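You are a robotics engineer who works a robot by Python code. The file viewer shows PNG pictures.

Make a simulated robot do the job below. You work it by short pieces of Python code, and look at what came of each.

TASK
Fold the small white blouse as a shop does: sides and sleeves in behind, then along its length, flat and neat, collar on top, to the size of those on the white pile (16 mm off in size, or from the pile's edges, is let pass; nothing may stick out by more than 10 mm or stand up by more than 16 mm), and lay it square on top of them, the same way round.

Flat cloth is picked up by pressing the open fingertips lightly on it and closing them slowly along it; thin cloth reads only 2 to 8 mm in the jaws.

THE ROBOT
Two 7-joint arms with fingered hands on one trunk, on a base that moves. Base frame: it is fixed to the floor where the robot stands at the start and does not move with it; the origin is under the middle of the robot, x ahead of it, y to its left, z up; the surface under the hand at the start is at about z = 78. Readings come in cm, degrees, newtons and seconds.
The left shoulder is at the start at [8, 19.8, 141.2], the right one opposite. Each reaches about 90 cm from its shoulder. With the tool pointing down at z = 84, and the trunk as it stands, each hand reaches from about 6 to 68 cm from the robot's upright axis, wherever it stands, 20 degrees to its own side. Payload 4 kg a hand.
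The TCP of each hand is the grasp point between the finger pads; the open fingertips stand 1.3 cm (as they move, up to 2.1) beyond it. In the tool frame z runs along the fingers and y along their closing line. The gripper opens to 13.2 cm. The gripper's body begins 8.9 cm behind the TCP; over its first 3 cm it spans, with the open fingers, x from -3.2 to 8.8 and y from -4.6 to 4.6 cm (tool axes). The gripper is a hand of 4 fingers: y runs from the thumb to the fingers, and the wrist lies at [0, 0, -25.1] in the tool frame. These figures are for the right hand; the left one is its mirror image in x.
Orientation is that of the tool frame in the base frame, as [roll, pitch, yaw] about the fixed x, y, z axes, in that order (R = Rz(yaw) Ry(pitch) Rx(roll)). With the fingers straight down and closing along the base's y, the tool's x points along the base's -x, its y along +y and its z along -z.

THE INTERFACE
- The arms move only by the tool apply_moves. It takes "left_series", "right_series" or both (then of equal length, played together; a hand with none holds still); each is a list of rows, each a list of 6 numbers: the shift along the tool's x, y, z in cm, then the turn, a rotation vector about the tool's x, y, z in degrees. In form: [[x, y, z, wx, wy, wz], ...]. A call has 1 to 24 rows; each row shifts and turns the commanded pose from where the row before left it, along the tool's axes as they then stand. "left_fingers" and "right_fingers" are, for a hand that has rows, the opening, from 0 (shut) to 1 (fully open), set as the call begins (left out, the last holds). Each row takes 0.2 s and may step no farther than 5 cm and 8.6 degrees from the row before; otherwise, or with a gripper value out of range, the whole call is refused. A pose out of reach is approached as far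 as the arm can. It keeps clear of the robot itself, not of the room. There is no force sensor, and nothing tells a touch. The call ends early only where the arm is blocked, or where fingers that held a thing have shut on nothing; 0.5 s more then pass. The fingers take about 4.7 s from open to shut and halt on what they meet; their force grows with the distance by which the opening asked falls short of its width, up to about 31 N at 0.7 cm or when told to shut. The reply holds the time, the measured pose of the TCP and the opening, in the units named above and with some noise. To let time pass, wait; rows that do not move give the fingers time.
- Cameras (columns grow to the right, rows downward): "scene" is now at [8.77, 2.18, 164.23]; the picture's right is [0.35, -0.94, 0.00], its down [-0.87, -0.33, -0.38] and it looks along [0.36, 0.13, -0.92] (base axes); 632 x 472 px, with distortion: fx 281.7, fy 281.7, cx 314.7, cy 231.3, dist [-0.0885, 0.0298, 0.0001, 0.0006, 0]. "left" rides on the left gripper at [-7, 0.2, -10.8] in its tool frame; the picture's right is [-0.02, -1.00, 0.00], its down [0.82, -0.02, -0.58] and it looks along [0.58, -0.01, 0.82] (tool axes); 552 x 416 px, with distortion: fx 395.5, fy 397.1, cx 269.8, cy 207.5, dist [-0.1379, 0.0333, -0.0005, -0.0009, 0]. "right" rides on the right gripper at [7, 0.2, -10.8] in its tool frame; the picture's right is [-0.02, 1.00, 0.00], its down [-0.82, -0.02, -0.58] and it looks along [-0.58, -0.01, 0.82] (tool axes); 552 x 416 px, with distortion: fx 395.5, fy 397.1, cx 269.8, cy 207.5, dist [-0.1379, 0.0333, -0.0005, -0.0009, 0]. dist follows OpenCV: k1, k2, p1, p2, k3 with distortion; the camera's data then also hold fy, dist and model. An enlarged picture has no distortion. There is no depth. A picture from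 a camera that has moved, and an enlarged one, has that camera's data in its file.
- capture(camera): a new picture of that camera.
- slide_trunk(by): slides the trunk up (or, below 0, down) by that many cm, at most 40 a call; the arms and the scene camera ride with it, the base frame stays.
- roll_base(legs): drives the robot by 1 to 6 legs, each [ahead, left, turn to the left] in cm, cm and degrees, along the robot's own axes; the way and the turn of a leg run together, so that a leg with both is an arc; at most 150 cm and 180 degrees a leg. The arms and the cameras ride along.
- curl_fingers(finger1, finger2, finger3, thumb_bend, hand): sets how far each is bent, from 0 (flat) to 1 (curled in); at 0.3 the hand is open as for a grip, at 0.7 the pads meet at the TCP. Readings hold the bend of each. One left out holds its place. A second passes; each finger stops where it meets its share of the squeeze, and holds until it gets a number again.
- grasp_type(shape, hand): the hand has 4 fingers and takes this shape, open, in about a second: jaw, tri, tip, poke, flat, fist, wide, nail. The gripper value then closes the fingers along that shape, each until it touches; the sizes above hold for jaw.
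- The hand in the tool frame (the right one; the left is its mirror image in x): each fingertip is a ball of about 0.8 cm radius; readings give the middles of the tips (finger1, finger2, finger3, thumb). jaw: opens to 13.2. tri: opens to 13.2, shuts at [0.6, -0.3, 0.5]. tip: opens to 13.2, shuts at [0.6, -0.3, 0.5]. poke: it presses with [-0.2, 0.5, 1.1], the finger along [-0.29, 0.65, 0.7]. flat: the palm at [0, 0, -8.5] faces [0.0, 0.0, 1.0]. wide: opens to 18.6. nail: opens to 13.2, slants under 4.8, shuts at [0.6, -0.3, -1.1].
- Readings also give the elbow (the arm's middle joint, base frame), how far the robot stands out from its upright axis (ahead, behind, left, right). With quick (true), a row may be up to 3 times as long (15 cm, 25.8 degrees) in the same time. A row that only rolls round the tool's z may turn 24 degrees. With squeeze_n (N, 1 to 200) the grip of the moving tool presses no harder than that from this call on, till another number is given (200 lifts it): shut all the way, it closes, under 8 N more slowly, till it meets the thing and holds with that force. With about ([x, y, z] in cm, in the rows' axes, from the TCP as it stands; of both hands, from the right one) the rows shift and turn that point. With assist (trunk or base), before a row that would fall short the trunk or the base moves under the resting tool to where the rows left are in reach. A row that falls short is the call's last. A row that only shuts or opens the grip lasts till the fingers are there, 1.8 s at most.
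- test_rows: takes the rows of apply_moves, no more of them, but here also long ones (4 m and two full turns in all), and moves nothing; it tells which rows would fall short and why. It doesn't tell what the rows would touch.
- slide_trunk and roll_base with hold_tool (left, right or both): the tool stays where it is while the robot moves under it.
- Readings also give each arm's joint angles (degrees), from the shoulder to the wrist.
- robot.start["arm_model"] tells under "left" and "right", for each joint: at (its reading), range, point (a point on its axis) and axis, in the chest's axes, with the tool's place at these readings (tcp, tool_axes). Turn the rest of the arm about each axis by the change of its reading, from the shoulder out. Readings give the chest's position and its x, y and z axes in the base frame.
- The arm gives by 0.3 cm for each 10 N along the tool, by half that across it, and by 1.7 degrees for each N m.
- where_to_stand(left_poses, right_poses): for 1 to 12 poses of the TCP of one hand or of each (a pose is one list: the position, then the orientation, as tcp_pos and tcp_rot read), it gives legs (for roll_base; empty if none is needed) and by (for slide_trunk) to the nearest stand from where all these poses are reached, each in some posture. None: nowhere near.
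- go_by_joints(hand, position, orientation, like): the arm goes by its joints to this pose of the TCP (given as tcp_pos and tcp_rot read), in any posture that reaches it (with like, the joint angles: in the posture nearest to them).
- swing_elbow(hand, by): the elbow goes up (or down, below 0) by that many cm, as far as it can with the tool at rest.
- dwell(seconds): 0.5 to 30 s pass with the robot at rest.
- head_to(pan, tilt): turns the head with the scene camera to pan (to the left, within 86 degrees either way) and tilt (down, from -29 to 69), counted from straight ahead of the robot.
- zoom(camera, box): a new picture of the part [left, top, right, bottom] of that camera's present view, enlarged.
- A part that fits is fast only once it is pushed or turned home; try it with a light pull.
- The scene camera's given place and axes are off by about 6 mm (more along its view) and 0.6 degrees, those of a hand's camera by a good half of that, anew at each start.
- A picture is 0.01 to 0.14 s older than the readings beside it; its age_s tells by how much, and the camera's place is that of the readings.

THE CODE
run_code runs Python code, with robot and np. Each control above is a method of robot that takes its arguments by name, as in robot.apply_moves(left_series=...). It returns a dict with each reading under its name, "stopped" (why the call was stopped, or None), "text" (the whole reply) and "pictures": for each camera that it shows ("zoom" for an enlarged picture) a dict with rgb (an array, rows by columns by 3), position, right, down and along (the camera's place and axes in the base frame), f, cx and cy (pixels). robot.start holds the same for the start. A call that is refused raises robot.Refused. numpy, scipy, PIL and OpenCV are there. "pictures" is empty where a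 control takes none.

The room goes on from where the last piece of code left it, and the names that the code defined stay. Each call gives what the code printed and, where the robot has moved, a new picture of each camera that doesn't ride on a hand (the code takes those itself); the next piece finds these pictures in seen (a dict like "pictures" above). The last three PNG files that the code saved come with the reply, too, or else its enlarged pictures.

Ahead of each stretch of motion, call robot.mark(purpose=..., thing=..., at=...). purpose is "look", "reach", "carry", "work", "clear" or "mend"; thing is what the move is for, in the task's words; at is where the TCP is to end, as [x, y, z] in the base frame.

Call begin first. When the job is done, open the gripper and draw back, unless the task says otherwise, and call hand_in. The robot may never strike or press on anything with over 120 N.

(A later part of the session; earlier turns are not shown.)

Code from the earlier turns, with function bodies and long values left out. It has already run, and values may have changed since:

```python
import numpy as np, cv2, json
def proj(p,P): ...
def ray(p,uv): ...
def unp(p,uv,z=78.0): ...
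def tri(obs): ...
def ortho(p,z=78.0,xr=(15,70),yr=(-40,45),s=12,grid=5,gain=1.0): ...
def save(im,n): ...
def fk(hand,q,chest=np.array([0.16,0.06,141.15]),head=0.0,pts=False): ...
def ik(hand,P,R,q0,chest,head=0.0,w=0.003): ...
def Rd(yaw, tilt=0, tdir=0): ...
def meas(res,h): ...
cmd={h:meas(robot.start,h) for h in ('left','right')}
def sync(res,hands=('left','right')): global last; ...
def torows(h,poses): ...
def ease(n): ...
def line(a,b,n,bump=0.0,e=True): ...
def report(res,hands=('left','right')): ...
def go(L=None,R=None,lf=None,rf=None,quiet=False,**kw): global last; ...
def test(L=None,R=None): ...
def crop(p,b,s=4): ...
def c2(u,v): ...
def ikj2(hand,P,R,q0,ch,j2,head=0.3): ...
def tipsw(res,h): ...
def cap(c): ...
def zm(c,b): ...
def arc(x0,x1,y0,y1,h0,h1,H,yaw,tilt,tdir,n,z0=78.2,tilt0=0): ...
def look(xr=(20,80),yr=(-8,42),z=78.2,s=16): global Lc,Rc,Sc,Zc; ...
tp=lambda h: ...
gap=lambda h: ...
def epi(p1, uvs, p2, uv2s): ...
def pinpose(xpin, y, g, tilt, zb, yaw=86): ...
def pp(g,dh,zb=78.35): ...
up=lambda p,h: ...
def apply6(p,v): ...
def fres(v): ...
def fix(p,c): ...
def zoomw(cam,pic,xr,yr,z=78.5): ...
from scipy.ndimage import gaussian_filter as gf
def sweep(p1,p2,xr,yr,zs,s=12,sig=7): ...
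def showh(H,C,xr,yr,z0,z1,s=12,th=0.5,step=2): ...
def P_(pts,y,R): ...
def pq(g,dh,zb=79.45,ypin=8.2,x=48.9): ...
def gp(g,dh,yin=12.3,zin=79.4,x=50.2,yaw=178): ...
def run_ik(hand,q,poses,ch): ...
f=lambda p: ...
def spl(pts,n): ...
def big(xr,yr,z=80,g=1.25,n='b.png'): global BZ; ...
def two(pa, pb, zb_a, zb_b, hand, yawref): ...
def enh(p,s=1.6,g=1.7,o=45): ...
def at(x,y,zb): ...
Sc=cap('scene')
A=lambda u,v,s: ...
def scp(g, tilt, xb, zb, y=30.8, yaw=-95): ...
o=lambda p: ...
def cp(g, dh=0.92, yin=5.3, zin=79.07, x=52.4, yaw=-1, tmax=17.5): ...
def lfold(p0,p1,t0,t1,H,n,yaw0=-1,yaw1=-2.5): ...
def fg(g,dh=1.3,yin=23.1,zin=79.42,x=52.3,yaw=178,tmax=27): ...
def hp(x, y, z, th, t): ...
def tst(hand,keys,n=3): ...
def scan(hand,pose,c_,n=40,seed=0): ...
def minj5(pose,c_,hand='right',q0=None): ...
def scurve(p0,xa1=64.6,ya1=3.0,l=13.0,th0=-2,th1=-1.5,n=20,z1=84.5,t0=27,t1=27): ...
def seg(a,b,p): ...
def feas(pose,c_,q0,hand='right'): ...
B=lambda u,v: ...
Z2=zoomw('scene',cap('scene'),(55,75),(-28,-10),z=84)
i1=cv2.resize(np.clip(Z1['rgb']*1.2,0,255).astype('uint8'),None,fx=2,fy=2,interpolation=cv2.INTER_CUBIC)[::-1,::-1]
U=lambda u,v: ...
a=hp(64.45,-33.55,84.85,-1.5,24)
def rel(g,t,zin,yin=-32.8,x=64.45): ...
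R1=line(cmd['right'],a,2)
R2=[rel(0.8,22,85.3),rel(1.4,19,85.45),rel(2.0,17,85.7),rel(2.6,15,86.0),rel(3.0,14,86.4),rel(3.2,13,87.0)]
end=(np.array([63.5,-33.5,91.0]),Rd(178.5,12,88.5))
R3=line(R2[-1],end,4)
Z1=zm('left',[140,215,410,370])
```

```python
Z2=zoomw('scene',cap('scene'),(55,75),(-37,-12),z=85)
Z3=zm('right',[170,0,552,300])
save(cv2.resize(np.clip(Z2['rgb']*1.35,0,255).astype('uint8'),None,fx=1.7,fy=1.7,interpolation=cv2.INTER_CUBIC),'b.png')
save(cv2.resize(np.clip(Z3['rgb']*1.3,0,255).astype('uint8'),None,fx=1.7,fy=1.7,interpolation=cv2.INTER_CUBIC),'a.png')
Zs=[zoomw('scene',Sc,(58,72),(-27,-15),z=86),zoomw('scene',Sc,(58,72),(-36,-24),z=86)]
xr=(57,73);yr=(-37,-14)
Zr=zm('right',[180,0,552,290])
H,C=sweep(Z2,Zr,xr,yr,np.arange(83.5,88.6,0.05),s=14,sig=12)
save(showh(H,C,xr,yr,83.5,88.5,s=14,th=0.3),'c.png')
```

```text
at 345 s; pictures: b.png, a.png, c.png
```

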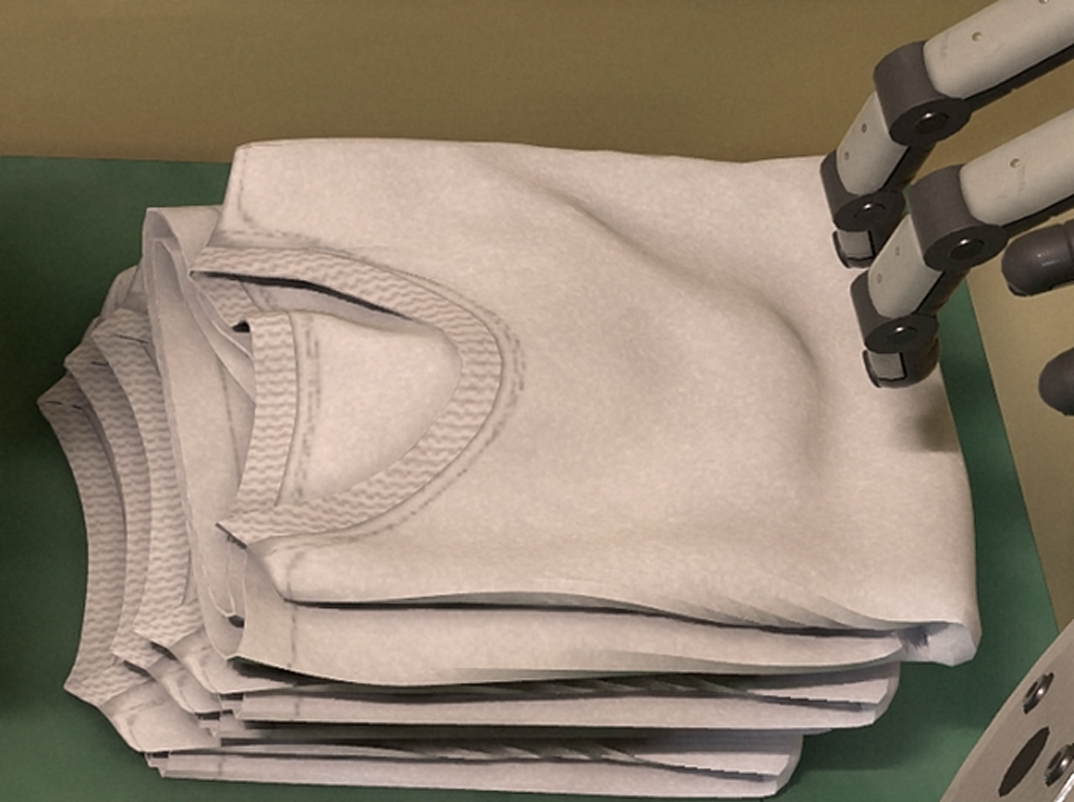

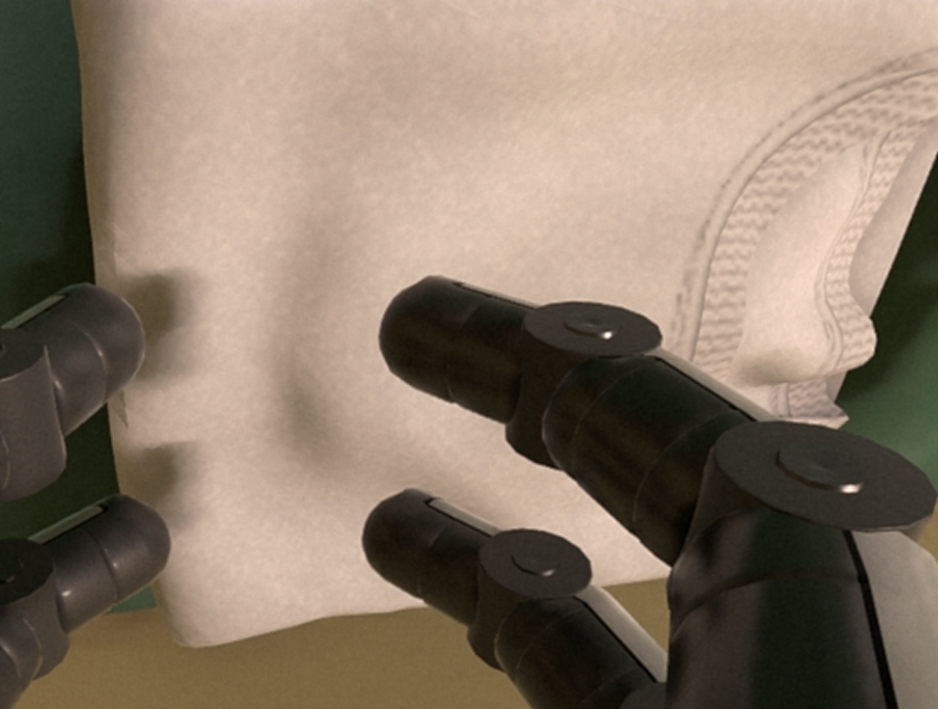

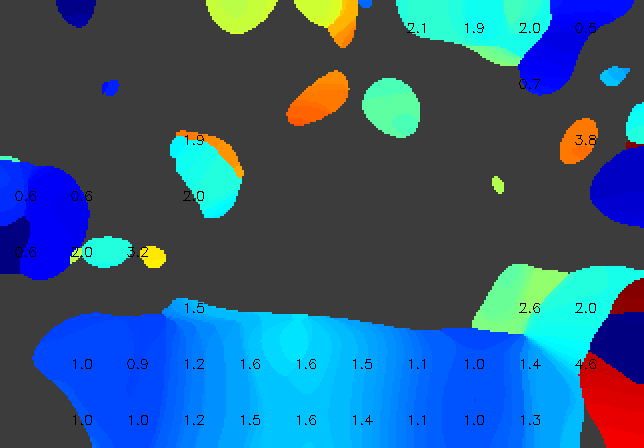

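```python
def bp(im,a=1.3,b=5):
    g=np.log(im.astype(float).mean(2)+5); d=gf(g,a)-gf(g,b); return (d/np.sqrt(gf(d*d,10)+1e-6)).astype('f')
def hmap(pa,pb,xr,yr,zs=(85.2,86.2,87.2),s=24,step=1.5,half=1.1,sr=1.0,th=0.3):
    pad=half+sr+0.2; XR=(xr[0]-pad,xr[1]+pad);YR=(yr[0]-pad,yr[1]+pad); best={}
    for z in zs:
        Ia=bp(ortho(pa,z,XR,YR,s,0));Ib=bp(ortho(pb,z,XR,YR,s,0)); h=int(half*s);S=int(sr*s)
        for x in np.arange(xr[0],xr[1]+.01,step):
            for y in np.arange(yr[0],yr[1]+.01,step):
                i=int(round((XR[1]-x)*s));j=int(round((YR[1]-y)*s))
                T=Ib[i-h:i+h+1,j-h:j+h+1];W=Ia[i-h-S:i+h+S+1,j-h-S:j+h+S+1]
                if T.std()<0.05: continue
                M=cv2.matchTemplate(W,T,cv2.TM_CCOEFF_NORMED);di,dj=np.unravel_index(M.argmax(),M.shape)
                if min(di,dj)==0 or max(di,dj)==2*S: continue
                Pa=np.array([x-(di-S)/s,y-(dj-S)/s,z]);Pb=np.array([x,y,z])
                da=Pa-pa['position'];db=Pb-pb['position'];nrm=np.cross(da,db);nrm/=np.linalg.norm(nrm)
                miss=(pa['position']-pb['position'])@nrm
                X=tri([(pa,proj(pa,Pa)[0]),(pb,proj(pb,Pb)[0])])[0]
                if M.max()>th and abs(miss)<0.6 and M.max()>best.get((x,y),(0,))[0]: best[(x,y)]=(M.max(),X,miss)
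    return list(best.values())
def drawh(pts,bg,z0=83.5,xr=(54,76),yr=(-38,-12),s=36,z=86,g=1.2):
    im=ortho(bg,z,xr,yr,s,2,g)
    for c,X,m in pts:
        u=int((yr[1]-X[1])*s);v=int((xr[1]-X[0])*s); cv2.putText(im,'%.1f'%(X[2]-z0),(u-12,v+4),0,0.5,(200,0,0) if c>0.45 else (0,0,160),2 if c>0.45 else 1)
    return im
Sc=cap('scene'); pts=[]
Zr=[zm('right',[180,0,400,270]),zm('right',[330,0,552,270])]
for yr_,zr in (((-35,-26),Zr[0]),((-25,-16),Zr[1])):
    zs_=zoomw('scene',Sc,(58,73),(yr_[0]-2,yr_[1]+2),z=86)
    pts+=hmap(zs_,zr,(58.5,72),yr_)
print(len(pts),np.round(np.percentile([m for c,X,m in pts if c>0.45],[10,50,90]),2))
save(drawh(pts,Z2),'c.png')
```

```text
74 [-0.3   0.15  0.3 ]
at 345 s; pictures: c.png
```

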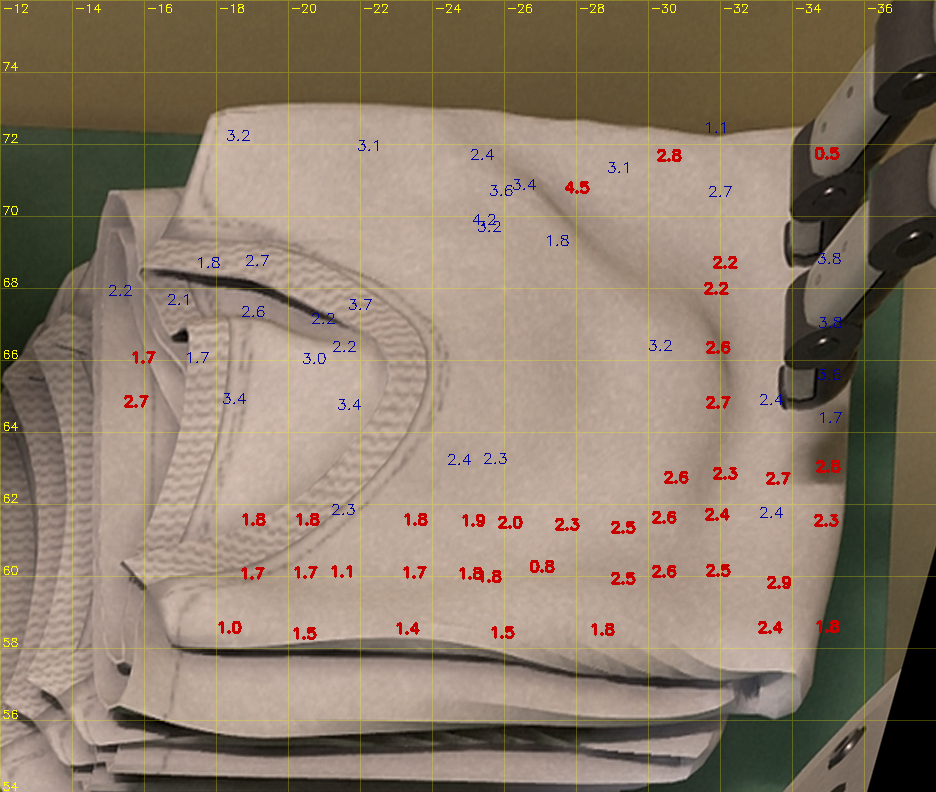

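```python
A2=lambda u,v:A(u,v,1.7)
for nm,obs in [('far tip',[(Z1,U(270,474)),(Z2,A2(188,272)),(Z3,A2(848,418))]),('near tip',[(Z1,U(778,503)),(Z2,A2(217,524))]),('neck low',[(Z1,U(553,279)),(Z2,A2(457,355))]),
  ('far shoulder',[(Z1,U(76,385)),(Z2,A2(237,149))]),('near shoulder',[(Z1,U(900,484)),(Z2,A2(288,599))]),('near hem',[(Z1,U(1026,528)),(Z2,A2(238,657))]),('far hem',[(Z1,U(100,518)),(Z2,A2(147,209))]),
  ('back wave',[(Z1,U(432,412)),(Z2,A2(247,325)),(Z3,A2(874,330))]),('far fold corner',[(Z1,U(340,181)),(Z3,A2(190,645))]),('near fold corner',[(Z1,U(900,216)),(Z2,A2(965,625))]),
  ('pile near tip',[(Z1,U(851,735)),(Z2,A2(135,631))]),('pile3 near tip',[(Z1,U(815,831)),(Z2,A2(114,655))])]:
    X,e=tri(obs); print(nm,X.round(2),'h',round(X[2]-83.5,1),np.abs(e).max())
for uv in [(75,30),(88,190),(115,470),(150,590)]:
    print([unp(Z3,A2(*uv),z).round(1).tolist() for z in (84.5,85.3)])
print(Z3['position'])
```

```text
far tip [ 69.01 -16.22  85.23] h 1.7 6.5
near tip [ 60.77 -15.67  85.21] h 1.7 2.1
neck low [ 64.77 -22.08  87.1 ] h 3.6 2.6
far shoulder [ 72.48 -17.79  86.11] h 2.6 3.4
near shoulder [ 58.64 -17.29  84.98] h 1.5 1.0
near hem [ 56.91 -15.72  84.91] h 1.4 1.7
far hem [ 71.55 -15.55  84.65] h 1.1 3.9
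back wave [ 66.36 -17.16  85.97] h 2.5 6.9
far fold corner [ 71.33 -34.98  86.65] h 3.1 4.2
near fold corner [ 56.88 -33.88  86.28] h 2.8 3.6
pile near tip [ 59.45 -14.22  81.95] h -1.5 1.8
pile3 near tip [ 59.82 -14.23  80.11] h -3.4 0.8
[[58.4, -35.4, 84.5], [58.3, -35.4, 85.3]]
[[61.1, -35.6, 84.5], [60.9, -35.6, 85.3]]
[[67.6, -36.1, 84.5], [67.0, -36.0, 85.3]]
[[71.5, -35.7, 84.5], [70.8, -35.7, 85.3]]
[ 56.41 -35.75 101.63]
at 345 s; pictures: none, as the robot has not moved
```

```python
robot.mark(purpose="work",thing="folded white blouse, smooth it flat",at=[64.8,-23.6,86.7])
Rk=Rd(-91)
p1=(np.array([64.8,-23.9,89.6]),Rk); p2=(np.array([64.8,-23.9,86.75]),Rk)
R=line(cmd['right'],p1,14,bump=0.5)+line(p1,p2,5)
test(R=R)
res=go(R=R,rf=1.8/13.2); print(tipsw(res,'right').round(2))
def lv(n='b.png'):
    global Z1
    Z1=zm('left',[140,215,410,370])
    save(np.ascontiguousarray(cv2.resize(np.clip(Z1['rgb']*1.2,0,255).astype('uint8'),None,fx=2,fy=2,interpolation=cv2.INTER_CUBIC)[::-1,::-1]),n)
look((50,80),(-42,-5),85,22); lv()
```

```text
every row is in reach
right fingertips at the last pose, as now bent (base frame): [[62.3, -25.7, 86.2], [62.4, -22.1, 86.2], [67.2, -22.1, 86.2], [67.3, -25.7, 86.2]]
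right pos [ 64.79 -23.93  86.69] d [-0.01 -0.03 -0.06] drot [0.1 0.1 0. ] w 1.79 tips [ 1.72  0.47  1.73  0.51 -1.72  0.5  -1.65  0.44] q [ 18.  10.  59.  36. 131. 133. -66.]
t 348.8 stopped None chest [9.34, 11.6, 126.75]
[[ 63.04 -25.69  86.22]
 [ 63.09 -22.12  86.19]
 [ 66.54 -22.17  86.19]
 [ 66.41 -25.76  86.24]]
at 349 s; pictures: scene, a.png, c.png, b.png
```

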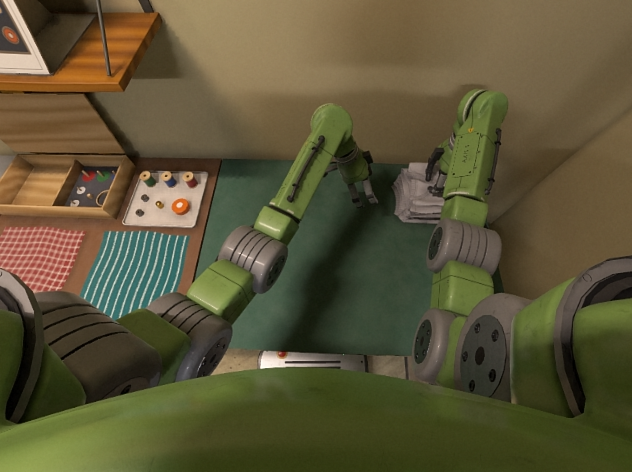

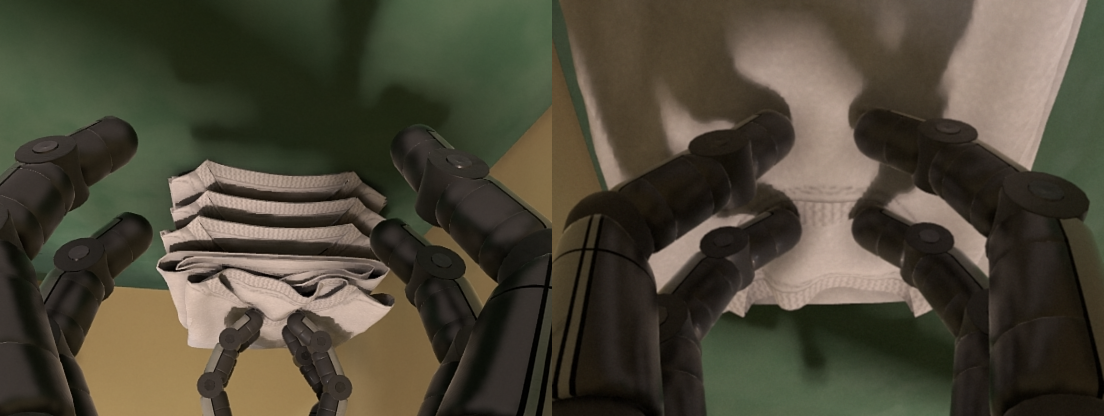

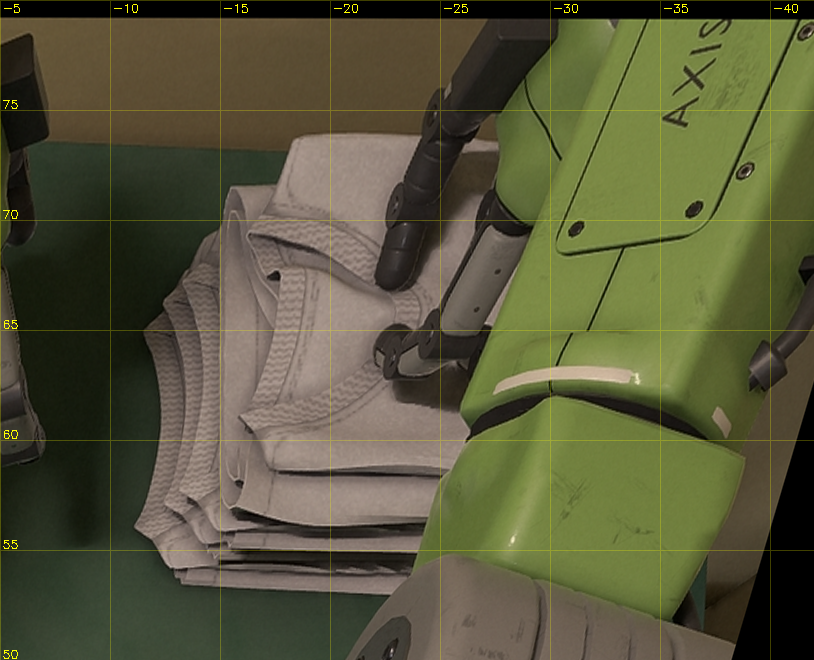

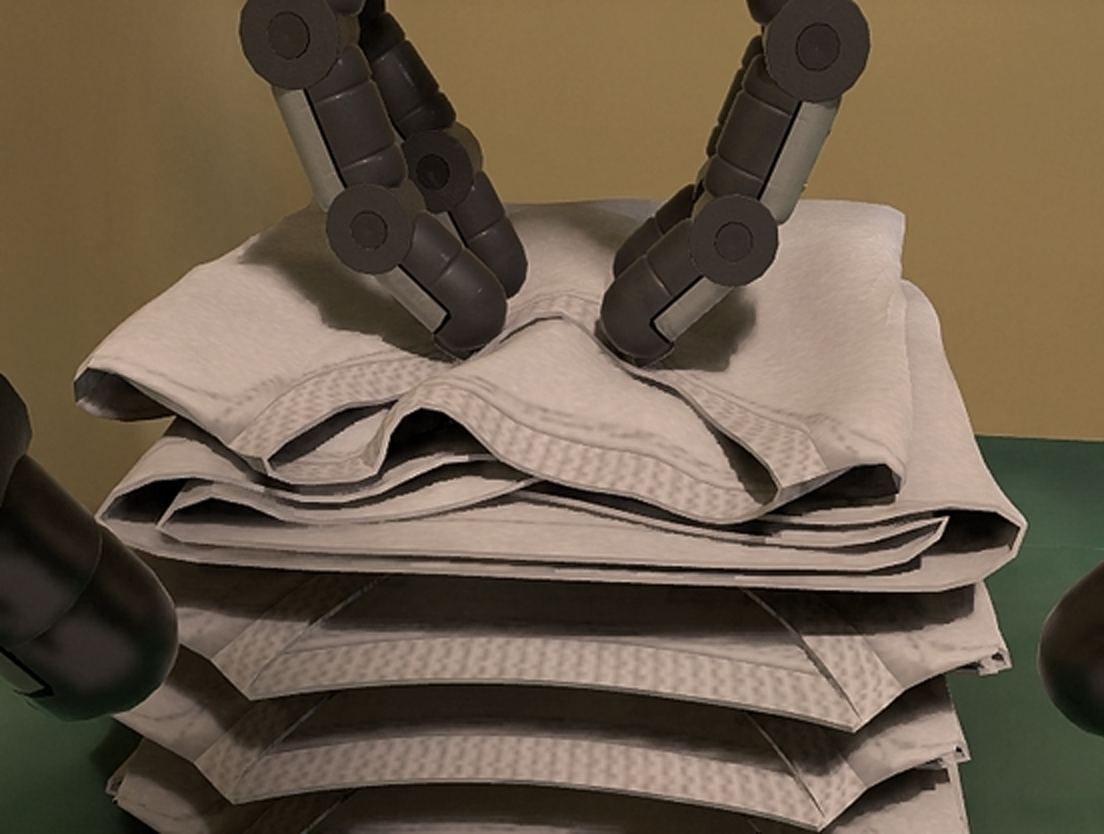

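```python
p3=(np.array([64.45,-23.1,86.35]),Rk)
res=go(R=line(p2,p3,5,e=False),rf=3.5/13.2); print(tipsw(res,'right').round(2))
look((50,80),(-42,-5),85,22); lv()
```

```text
right pos [ 64.47 -23.05  86.32] d [ 0.02  0.05 -0.03] drot [0.1 0.1 0. ] w 1.89 tips [ 0.69  0.16  0.77  0.2  -0.88  0.14 -1.28  0.2 ] q [ 18.   8.  60.  38. 131. 133. -66.]
t 350.4 stopped None chest [9.33, 11.6, 126.75]
[[ 63.75 -24.85  86.16]
 [ 63.73 -21.24  86.12]
 [ 65.38 -21.31  86.18]
 [ 65.72 -24.93  86.11]]
at 351 s; pictures: scene, a.png, c.png, b.png
```

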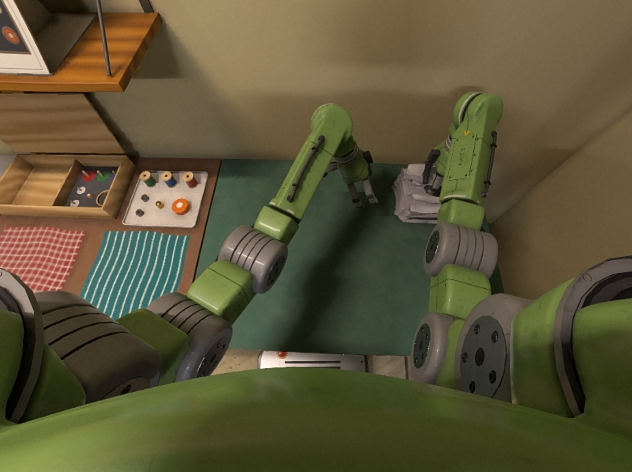

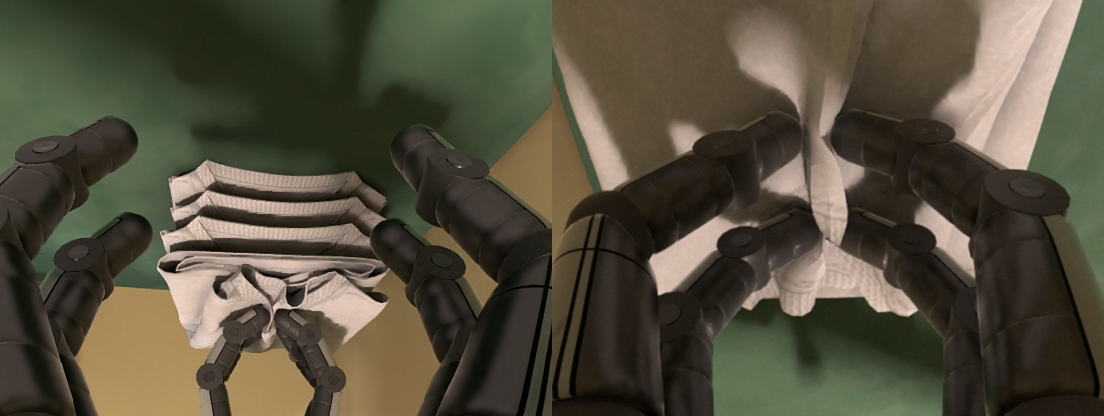

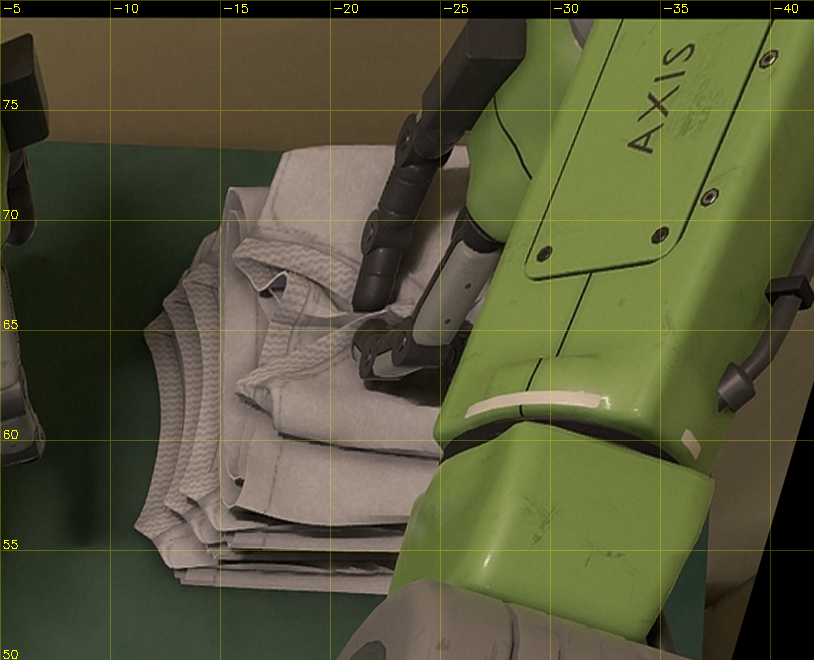

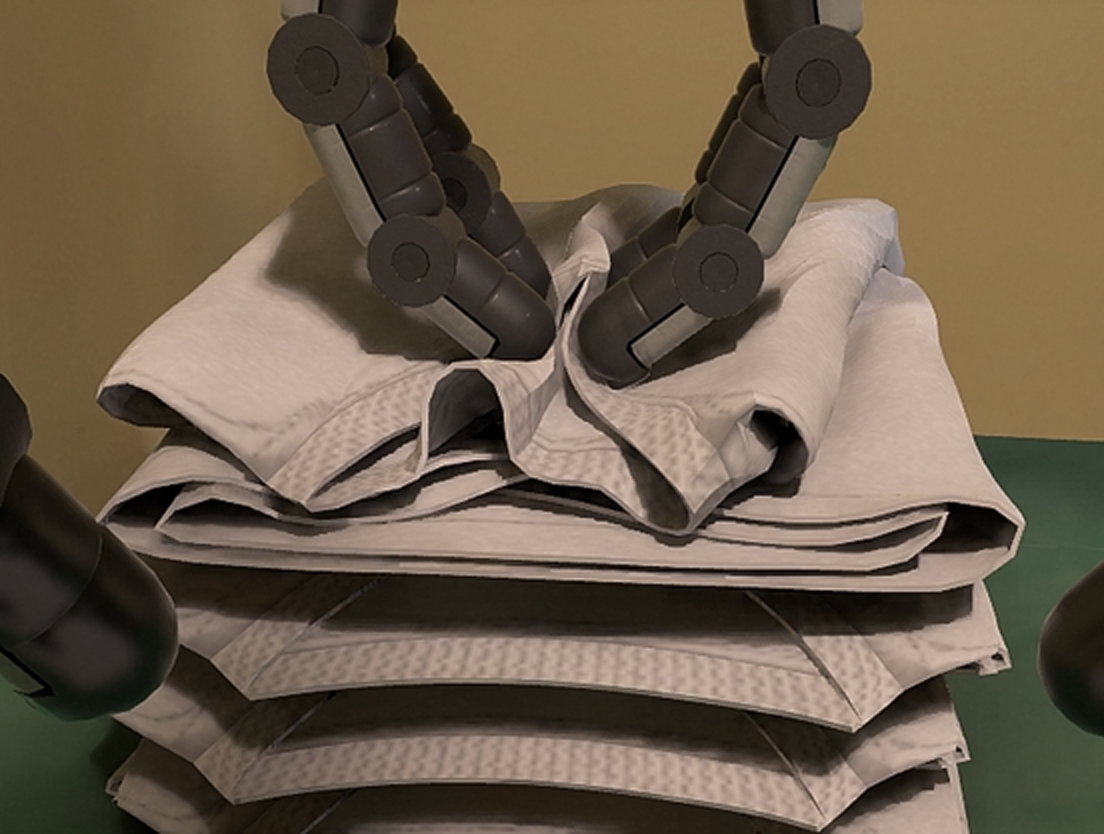

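```python
print(res['text'])
```

```text
t: 350.4
left_tcp_pos: [63.02, -3.55, 86.92]
left_tcp_rot: [179.9, -24.9, -87.8]
left_grip_width: 7.84
left_shape: jaw
left_bend: [0.46, 0.46, 0.46, 0.47]
left_fingertips: [[-1.87, 4.67, 0.47], [1.81, 4.76, 0.49], [1.74, -4.62, 0.52], [-1.82, -4.84, 0.49]]
left_joint angles: [-28.2, 18.2, 38.3, 50.2, 59.1, -114.1, -108.2]
left_elbow: [35.7, 21.5, 104.5]
right_tcp_pos: [64.47, -23.05, 86.32]
right_tcp_rot: [179.9, 0.1, -91.0]
right_grip_width: 1.89
right_shape: jaw
right_bend: [0.72, 0.71, 0.71, 0.64]
right_fingertips: [[1.81, 0.69, 0.16], [-1.8, 0.77, 0.2], [-1.76, -0.88, 0.14], [1.86, -1.28, 0.2]]
right_joint angles: [17.6, 7.7, 60.0, 37.6, 131.0, 133.2, -65.7]
right_elbow: [35.2, -13.8, 107.1]
right joints allow a turn about the tool's z of: [260.0, -110.0]
trunk travel left (down, up): [-67.5, 16.5]
robot x, y, heading: [9.15, 11.65, 0.2]
stands out: [61.0, 28.0, 29.0, 44.0]
chest position: [9.33, 11.6, 126.75]
chest axes: [[1.0, -0.0006, -0.0027], [0.0006, 1.0, 0.0011], [0.0027, -0.0011, 1.0]]
head pan, tilt: [-0.1, 64.0]
at 351 s; pictures: none, as the robot has not moved
```

```python
robot.mark(purpose="mend",thing="ridge in the folded white blouse",at=[64.45,-23.1,86.8])
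p4=(np.array([64.45,-23.1,86.78]),Rk)
res=go(R=line(p3,p4,4,e=False),rf=2.6/13.2); print(tipsw(res,'right').round(2),res['right_bend'])
look((50,80),(-42,-5),85,22); lv()
```

```text
right pos [ 64.4  -23.09  86.73] d [-0.05  0.01 -0.05] drot [0.2 0.1 0. ] w 2.65 tips [ 2.04  0.57  2.06  0.63 -2.08  0.44 -2.24  0.55] q [ 18.   8.  61.  37. 130. 134. -66.]
t 352.0 stopped None chest [9.33, 11.6, 126.75]
[[ 62.33 -24.89  86.16]
 [ 62.37 -21.27  86.11]
 [ 66.51 -21.39  86.29]
 [ 66.61 -25.03  86.17]] [0.62, 0.62, 0.62, 0.61]
at 352 s; pictures: scene, a.png, c.png, b.png
```

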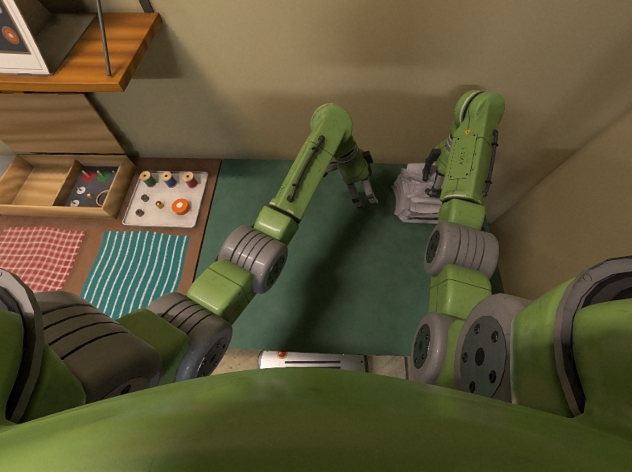

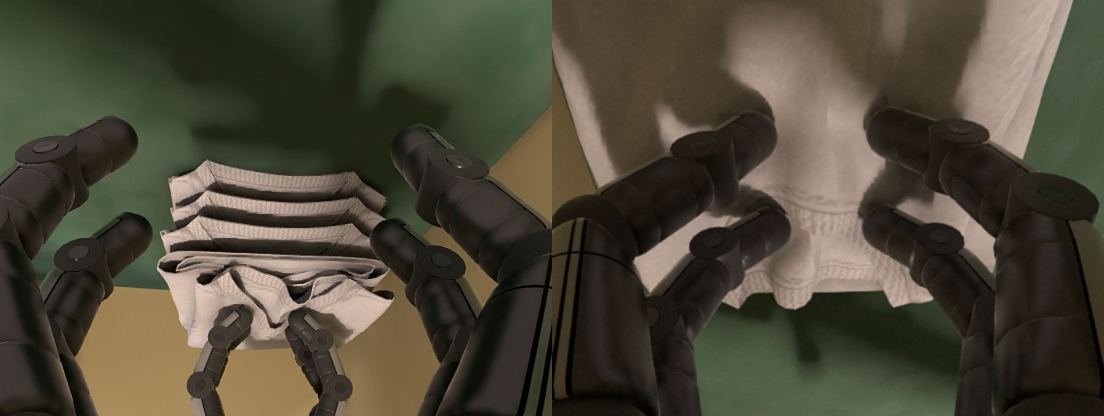

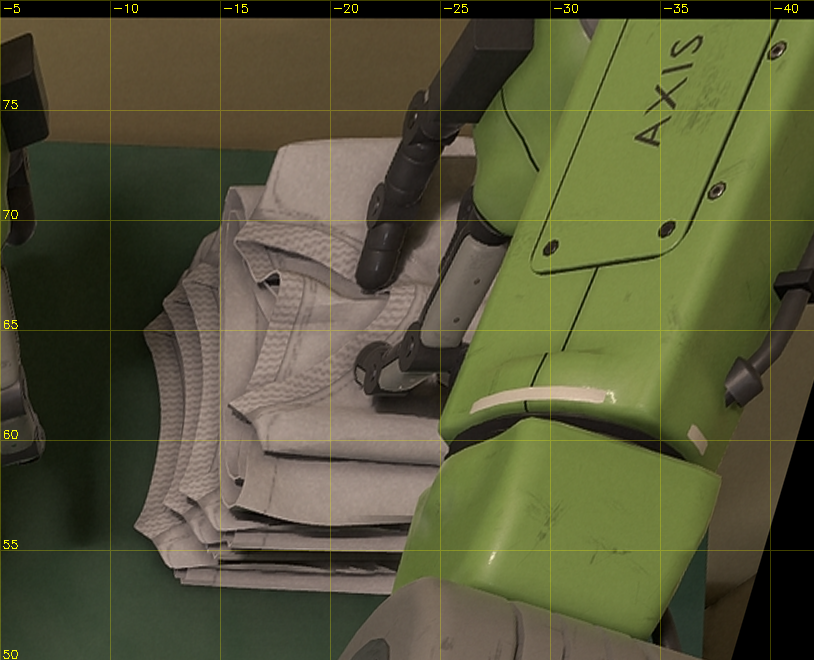

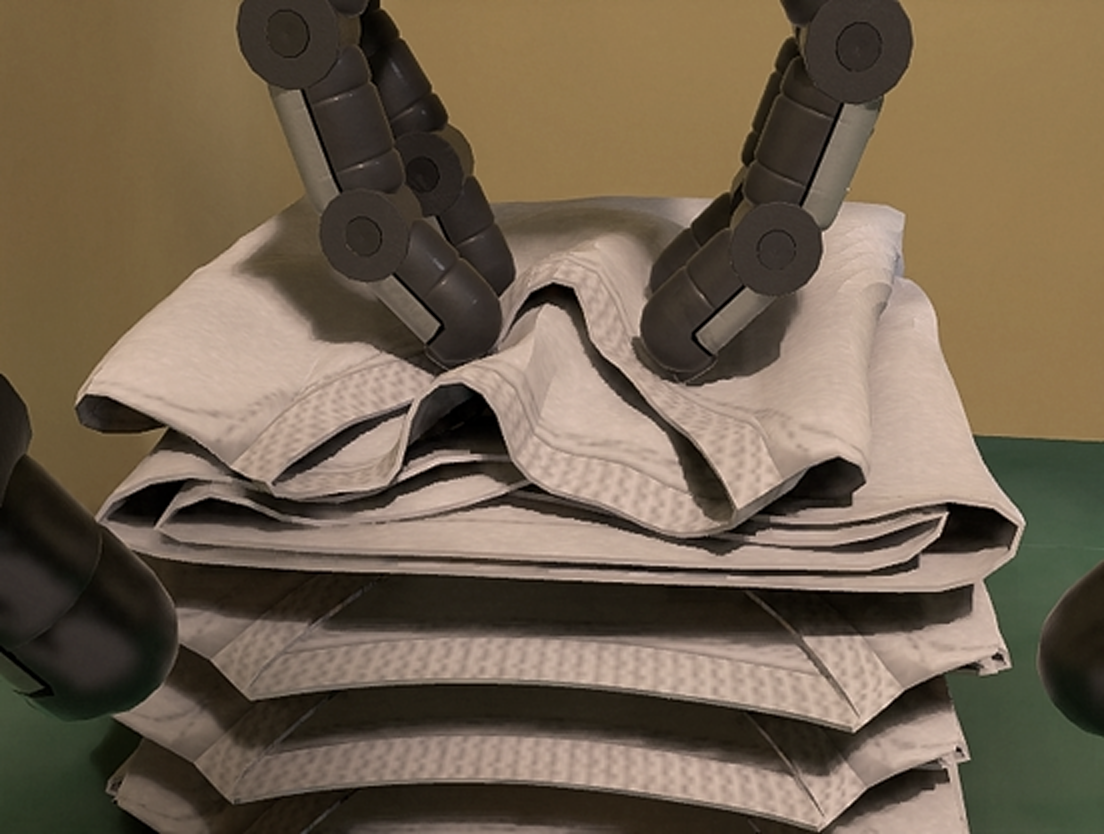

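```python
def sp(g,dh,y,xf=66.55,zf=86.28,yaw=-91):
    t=np.degrees(np.arcsin(dh/(g+1.6))); R=Rd(yaw,t,yaw+90); s_=np.sign(R[0,1])
    return (np.array([xf,y,zf])-R@np.array([0,s_*(g/2+0.8),0.5]),R)
a=sp(2.65,0.62,-23.1)
res=go(R=line(cmd['right'],a,3)); print(tipsw(res,'right').round(2))
gs=[min(4.0,2.65+0.56*(k+1)) for k in range(4)]
res=go(R=[sp(g,0.66,-23.1+0.4*(g-2.65)/1.35) for g in gs],rf=4.0/13.2); print(tipsw(res,'right').round(2),res['right_bend'])
look((50,80),(-42,-5),85,22); lv()
```

```text
right pos [ 64.37 -23.05  86.45] d [-0.01  0.01 -0.01] drot [-0.1 -0.   0.1] w 2.58 tips [ 2.04  0.57  2.06  0.63 -2.08  0.44 -2.11  0.4 ] q [ 19.  -1.  61.  50. 138. 126. -62.]
t 353.2 stopped None chest [9.31, 11.61, 126.75]
[[ 62.41 -24.86  85.59]
 [ 62.45 -21.24  85.52]
 [ 66.52 -21.34  86.32]
 [ 66.49 -24.82  86.37]]
right pos [ 63.7  -22.64  86.44] d [-0.01  0.01 -0.01] drot [-0. -0. -0.] w 3.97 tips [ 2.82  0.62  2.64  0.57 -2.84  0.64 -2.77  0.52] q [ 18.  -2.  63.  49. 136. 129. -63.]
t 354.4 stopped None chest [9.32, 11.6, 126.75]
[[ 60.94 -24.32  85.49]
 [ 61.18 -20.81  85.56]
 [ 66.63 -20.88  86.14]
 [ 66.48 -24.49  86.25]] [0.58, 0.58, 0.58, 0.57]
at 355 s; pictures: scene, a.png, c.png, b.png
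```

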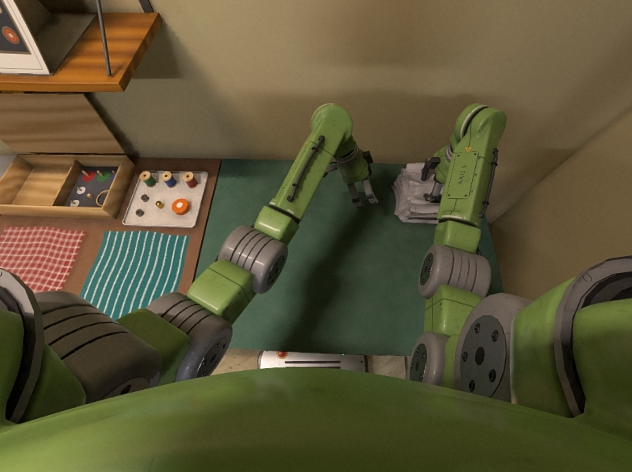

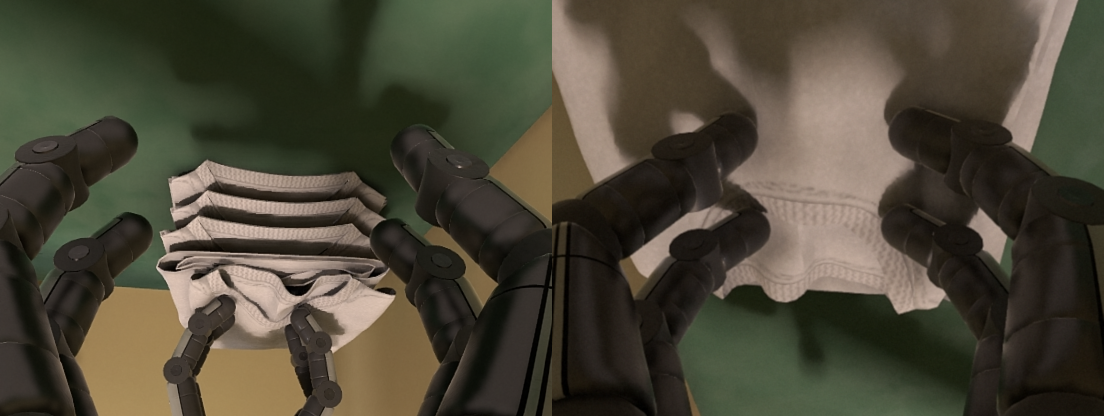

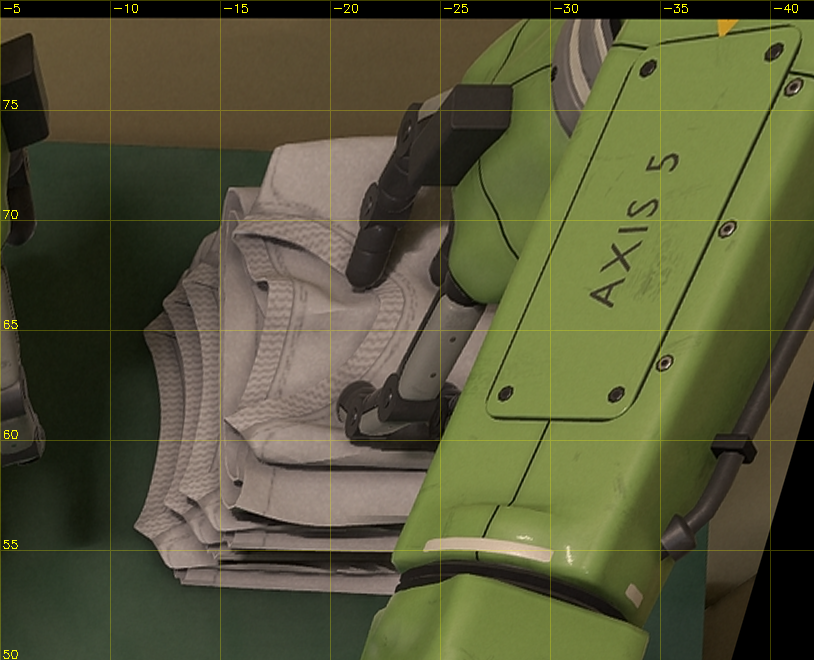

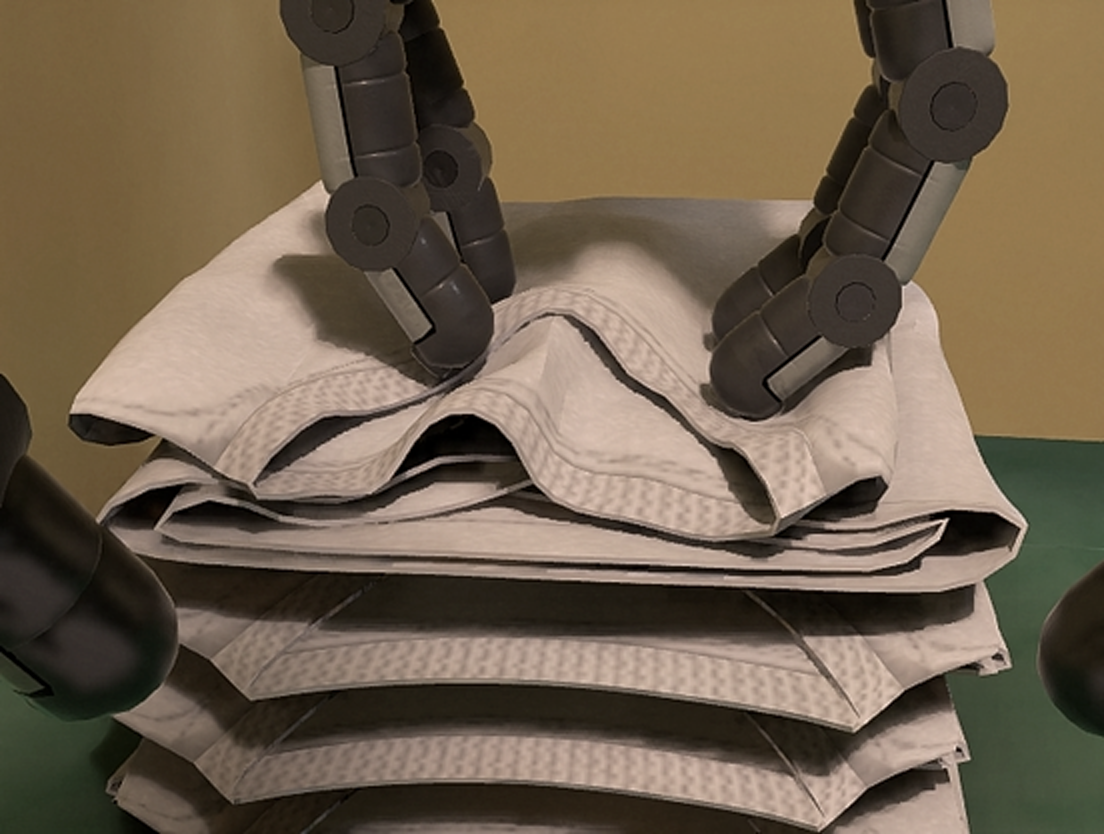

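```python
gs=[min(5.4,4.0+0.56*(k+1)) for k in range(4)]
res=go(R=[sp(g,0.66+0.1*(g-4)/1.4,-22.7+0.45*(g-4.0)/1.4,zf=86.26) for g in gs],rf=5.4/13.2); print(tipsw(res,'right').round(2),res['right_bend'])
look((50,80),(-42,-5),85,22); lv()
```

```text
right pos [ 62.98 -22.12  86.36] d [-0.04  0.07 -0.02] drot [-0.  -0.1 -0. ] w 5.35 tips [ 3.44  0.62  3.54  0.62 -3.49  0.42 -3.51  0.46] q [ 18.  -4.  64.  50. 135. 130. -63.]
t 355.5 stopped None chest [9.32, 11.61, 126.75]
[[ 59.6  -23.89  85.37]
 [ 59.56 -20.21  85.36]
 [ 66.53 -20.41  86.33]
 [ 66.49 -23.96  86.29]] [0.54, 0.54, 0.54, 0.53]
at 356 s; pictures: scene, a.png, c.png, b.png
```

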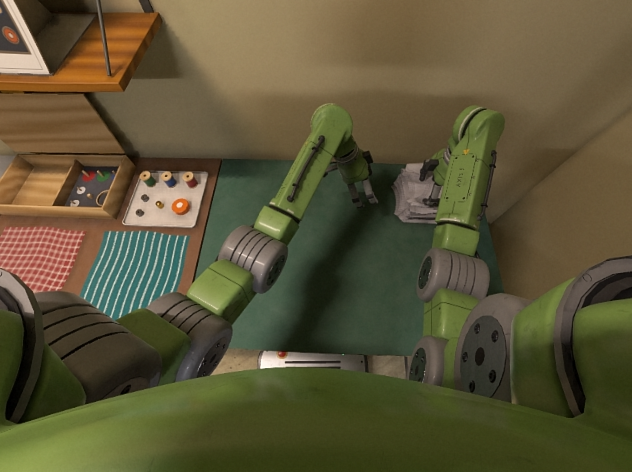

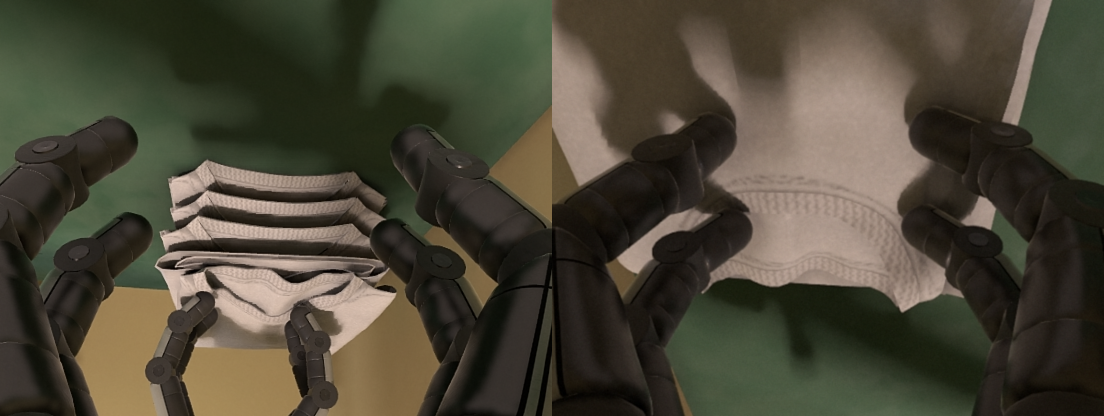

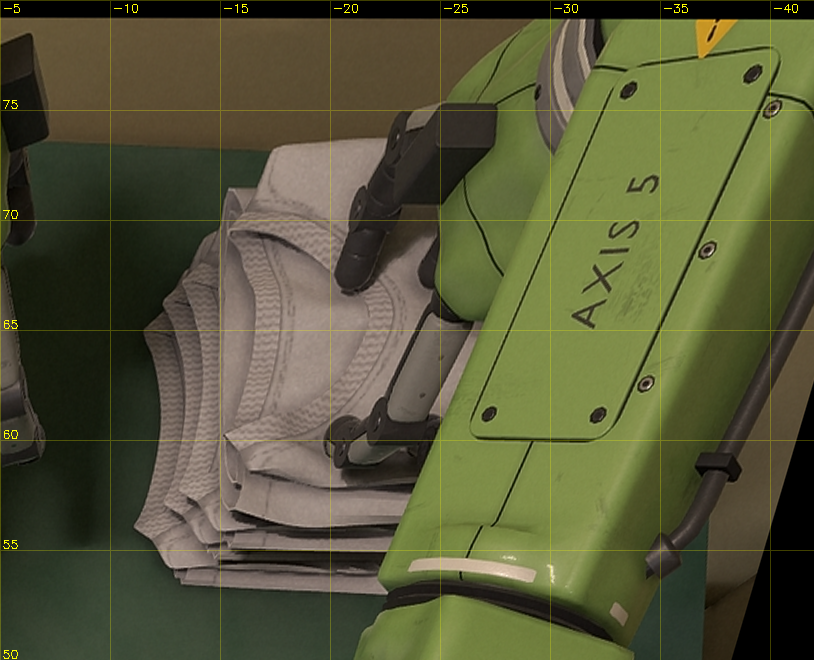

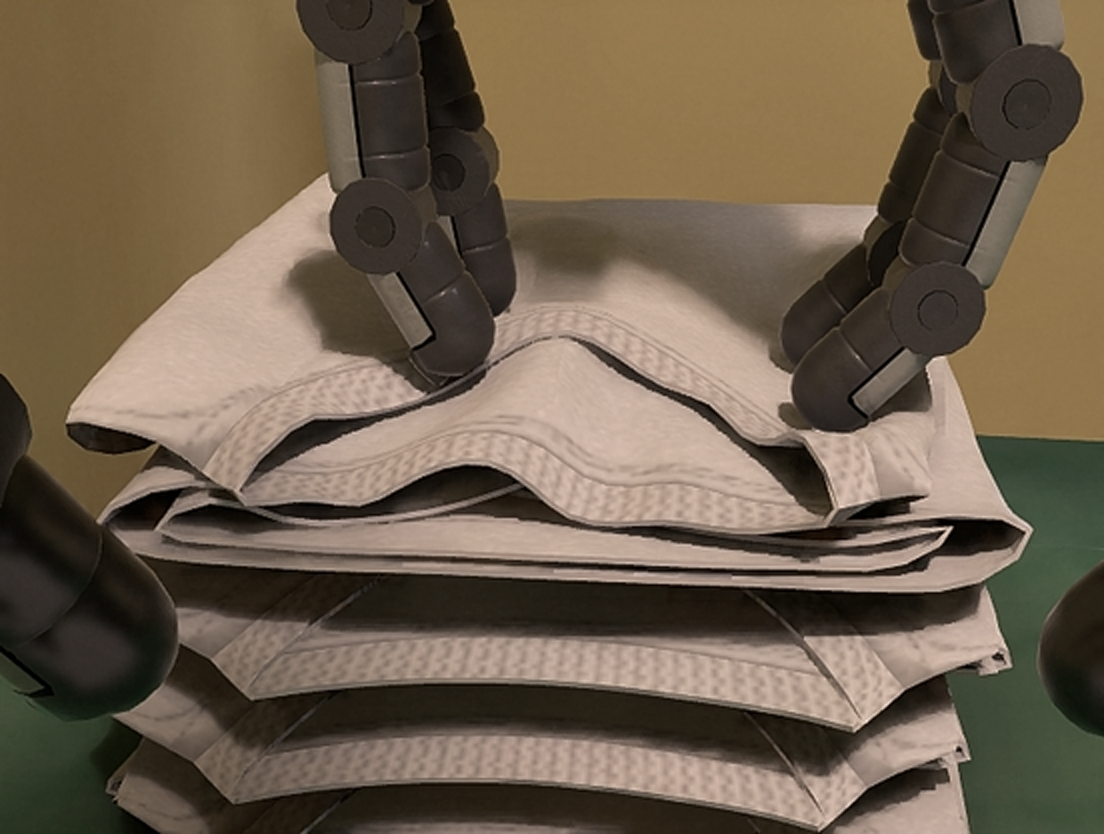

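```python
a=sp(5.9,0.78,-21.95,xf=66.35,zf=86.24); b=sp(5.9,0.78,-21.65,xf=66.2,zf=86.24)
res=go(R=[a,b,b],rf=5.9/13.2,quiet=True); print(tipsw(res,'right').round(2))
robot.mark(purpose="clear",thing="folded white blouse",at=[63.5,-27.0,95.0])
c=up(b,3.0); d=(np.array([63.5,-27.0,95.0]),Rd(-91))
res=go(R=line(b,c,4)+line(c,d,6))
look((50,80),(-42,-5),85,22); lv()
```

```text
[[ 58.85 -23.24  85.44]
 [ 58.82 -19.62  85.37]
 [ 66.22 -19.8   86.21]
 [ 66.26 -23.37  86.26]]
right pos [ 63.53 -26.96  94.93] d [ 0.03  0.04 -0.07] drot [ 0.3 -0.1 -0. ] w 5.87 tips [ 3.64  0.53  3.84  0.62 -3.71  0.51 -3.81  0.47] q [ 22.  11.  73.  28. 121. 147. -80.]
t 358.8 stopped None chest [9.36, 11.58, 126.75]
at 359 s; pictures: scene, a.png, c.png, b.png
```

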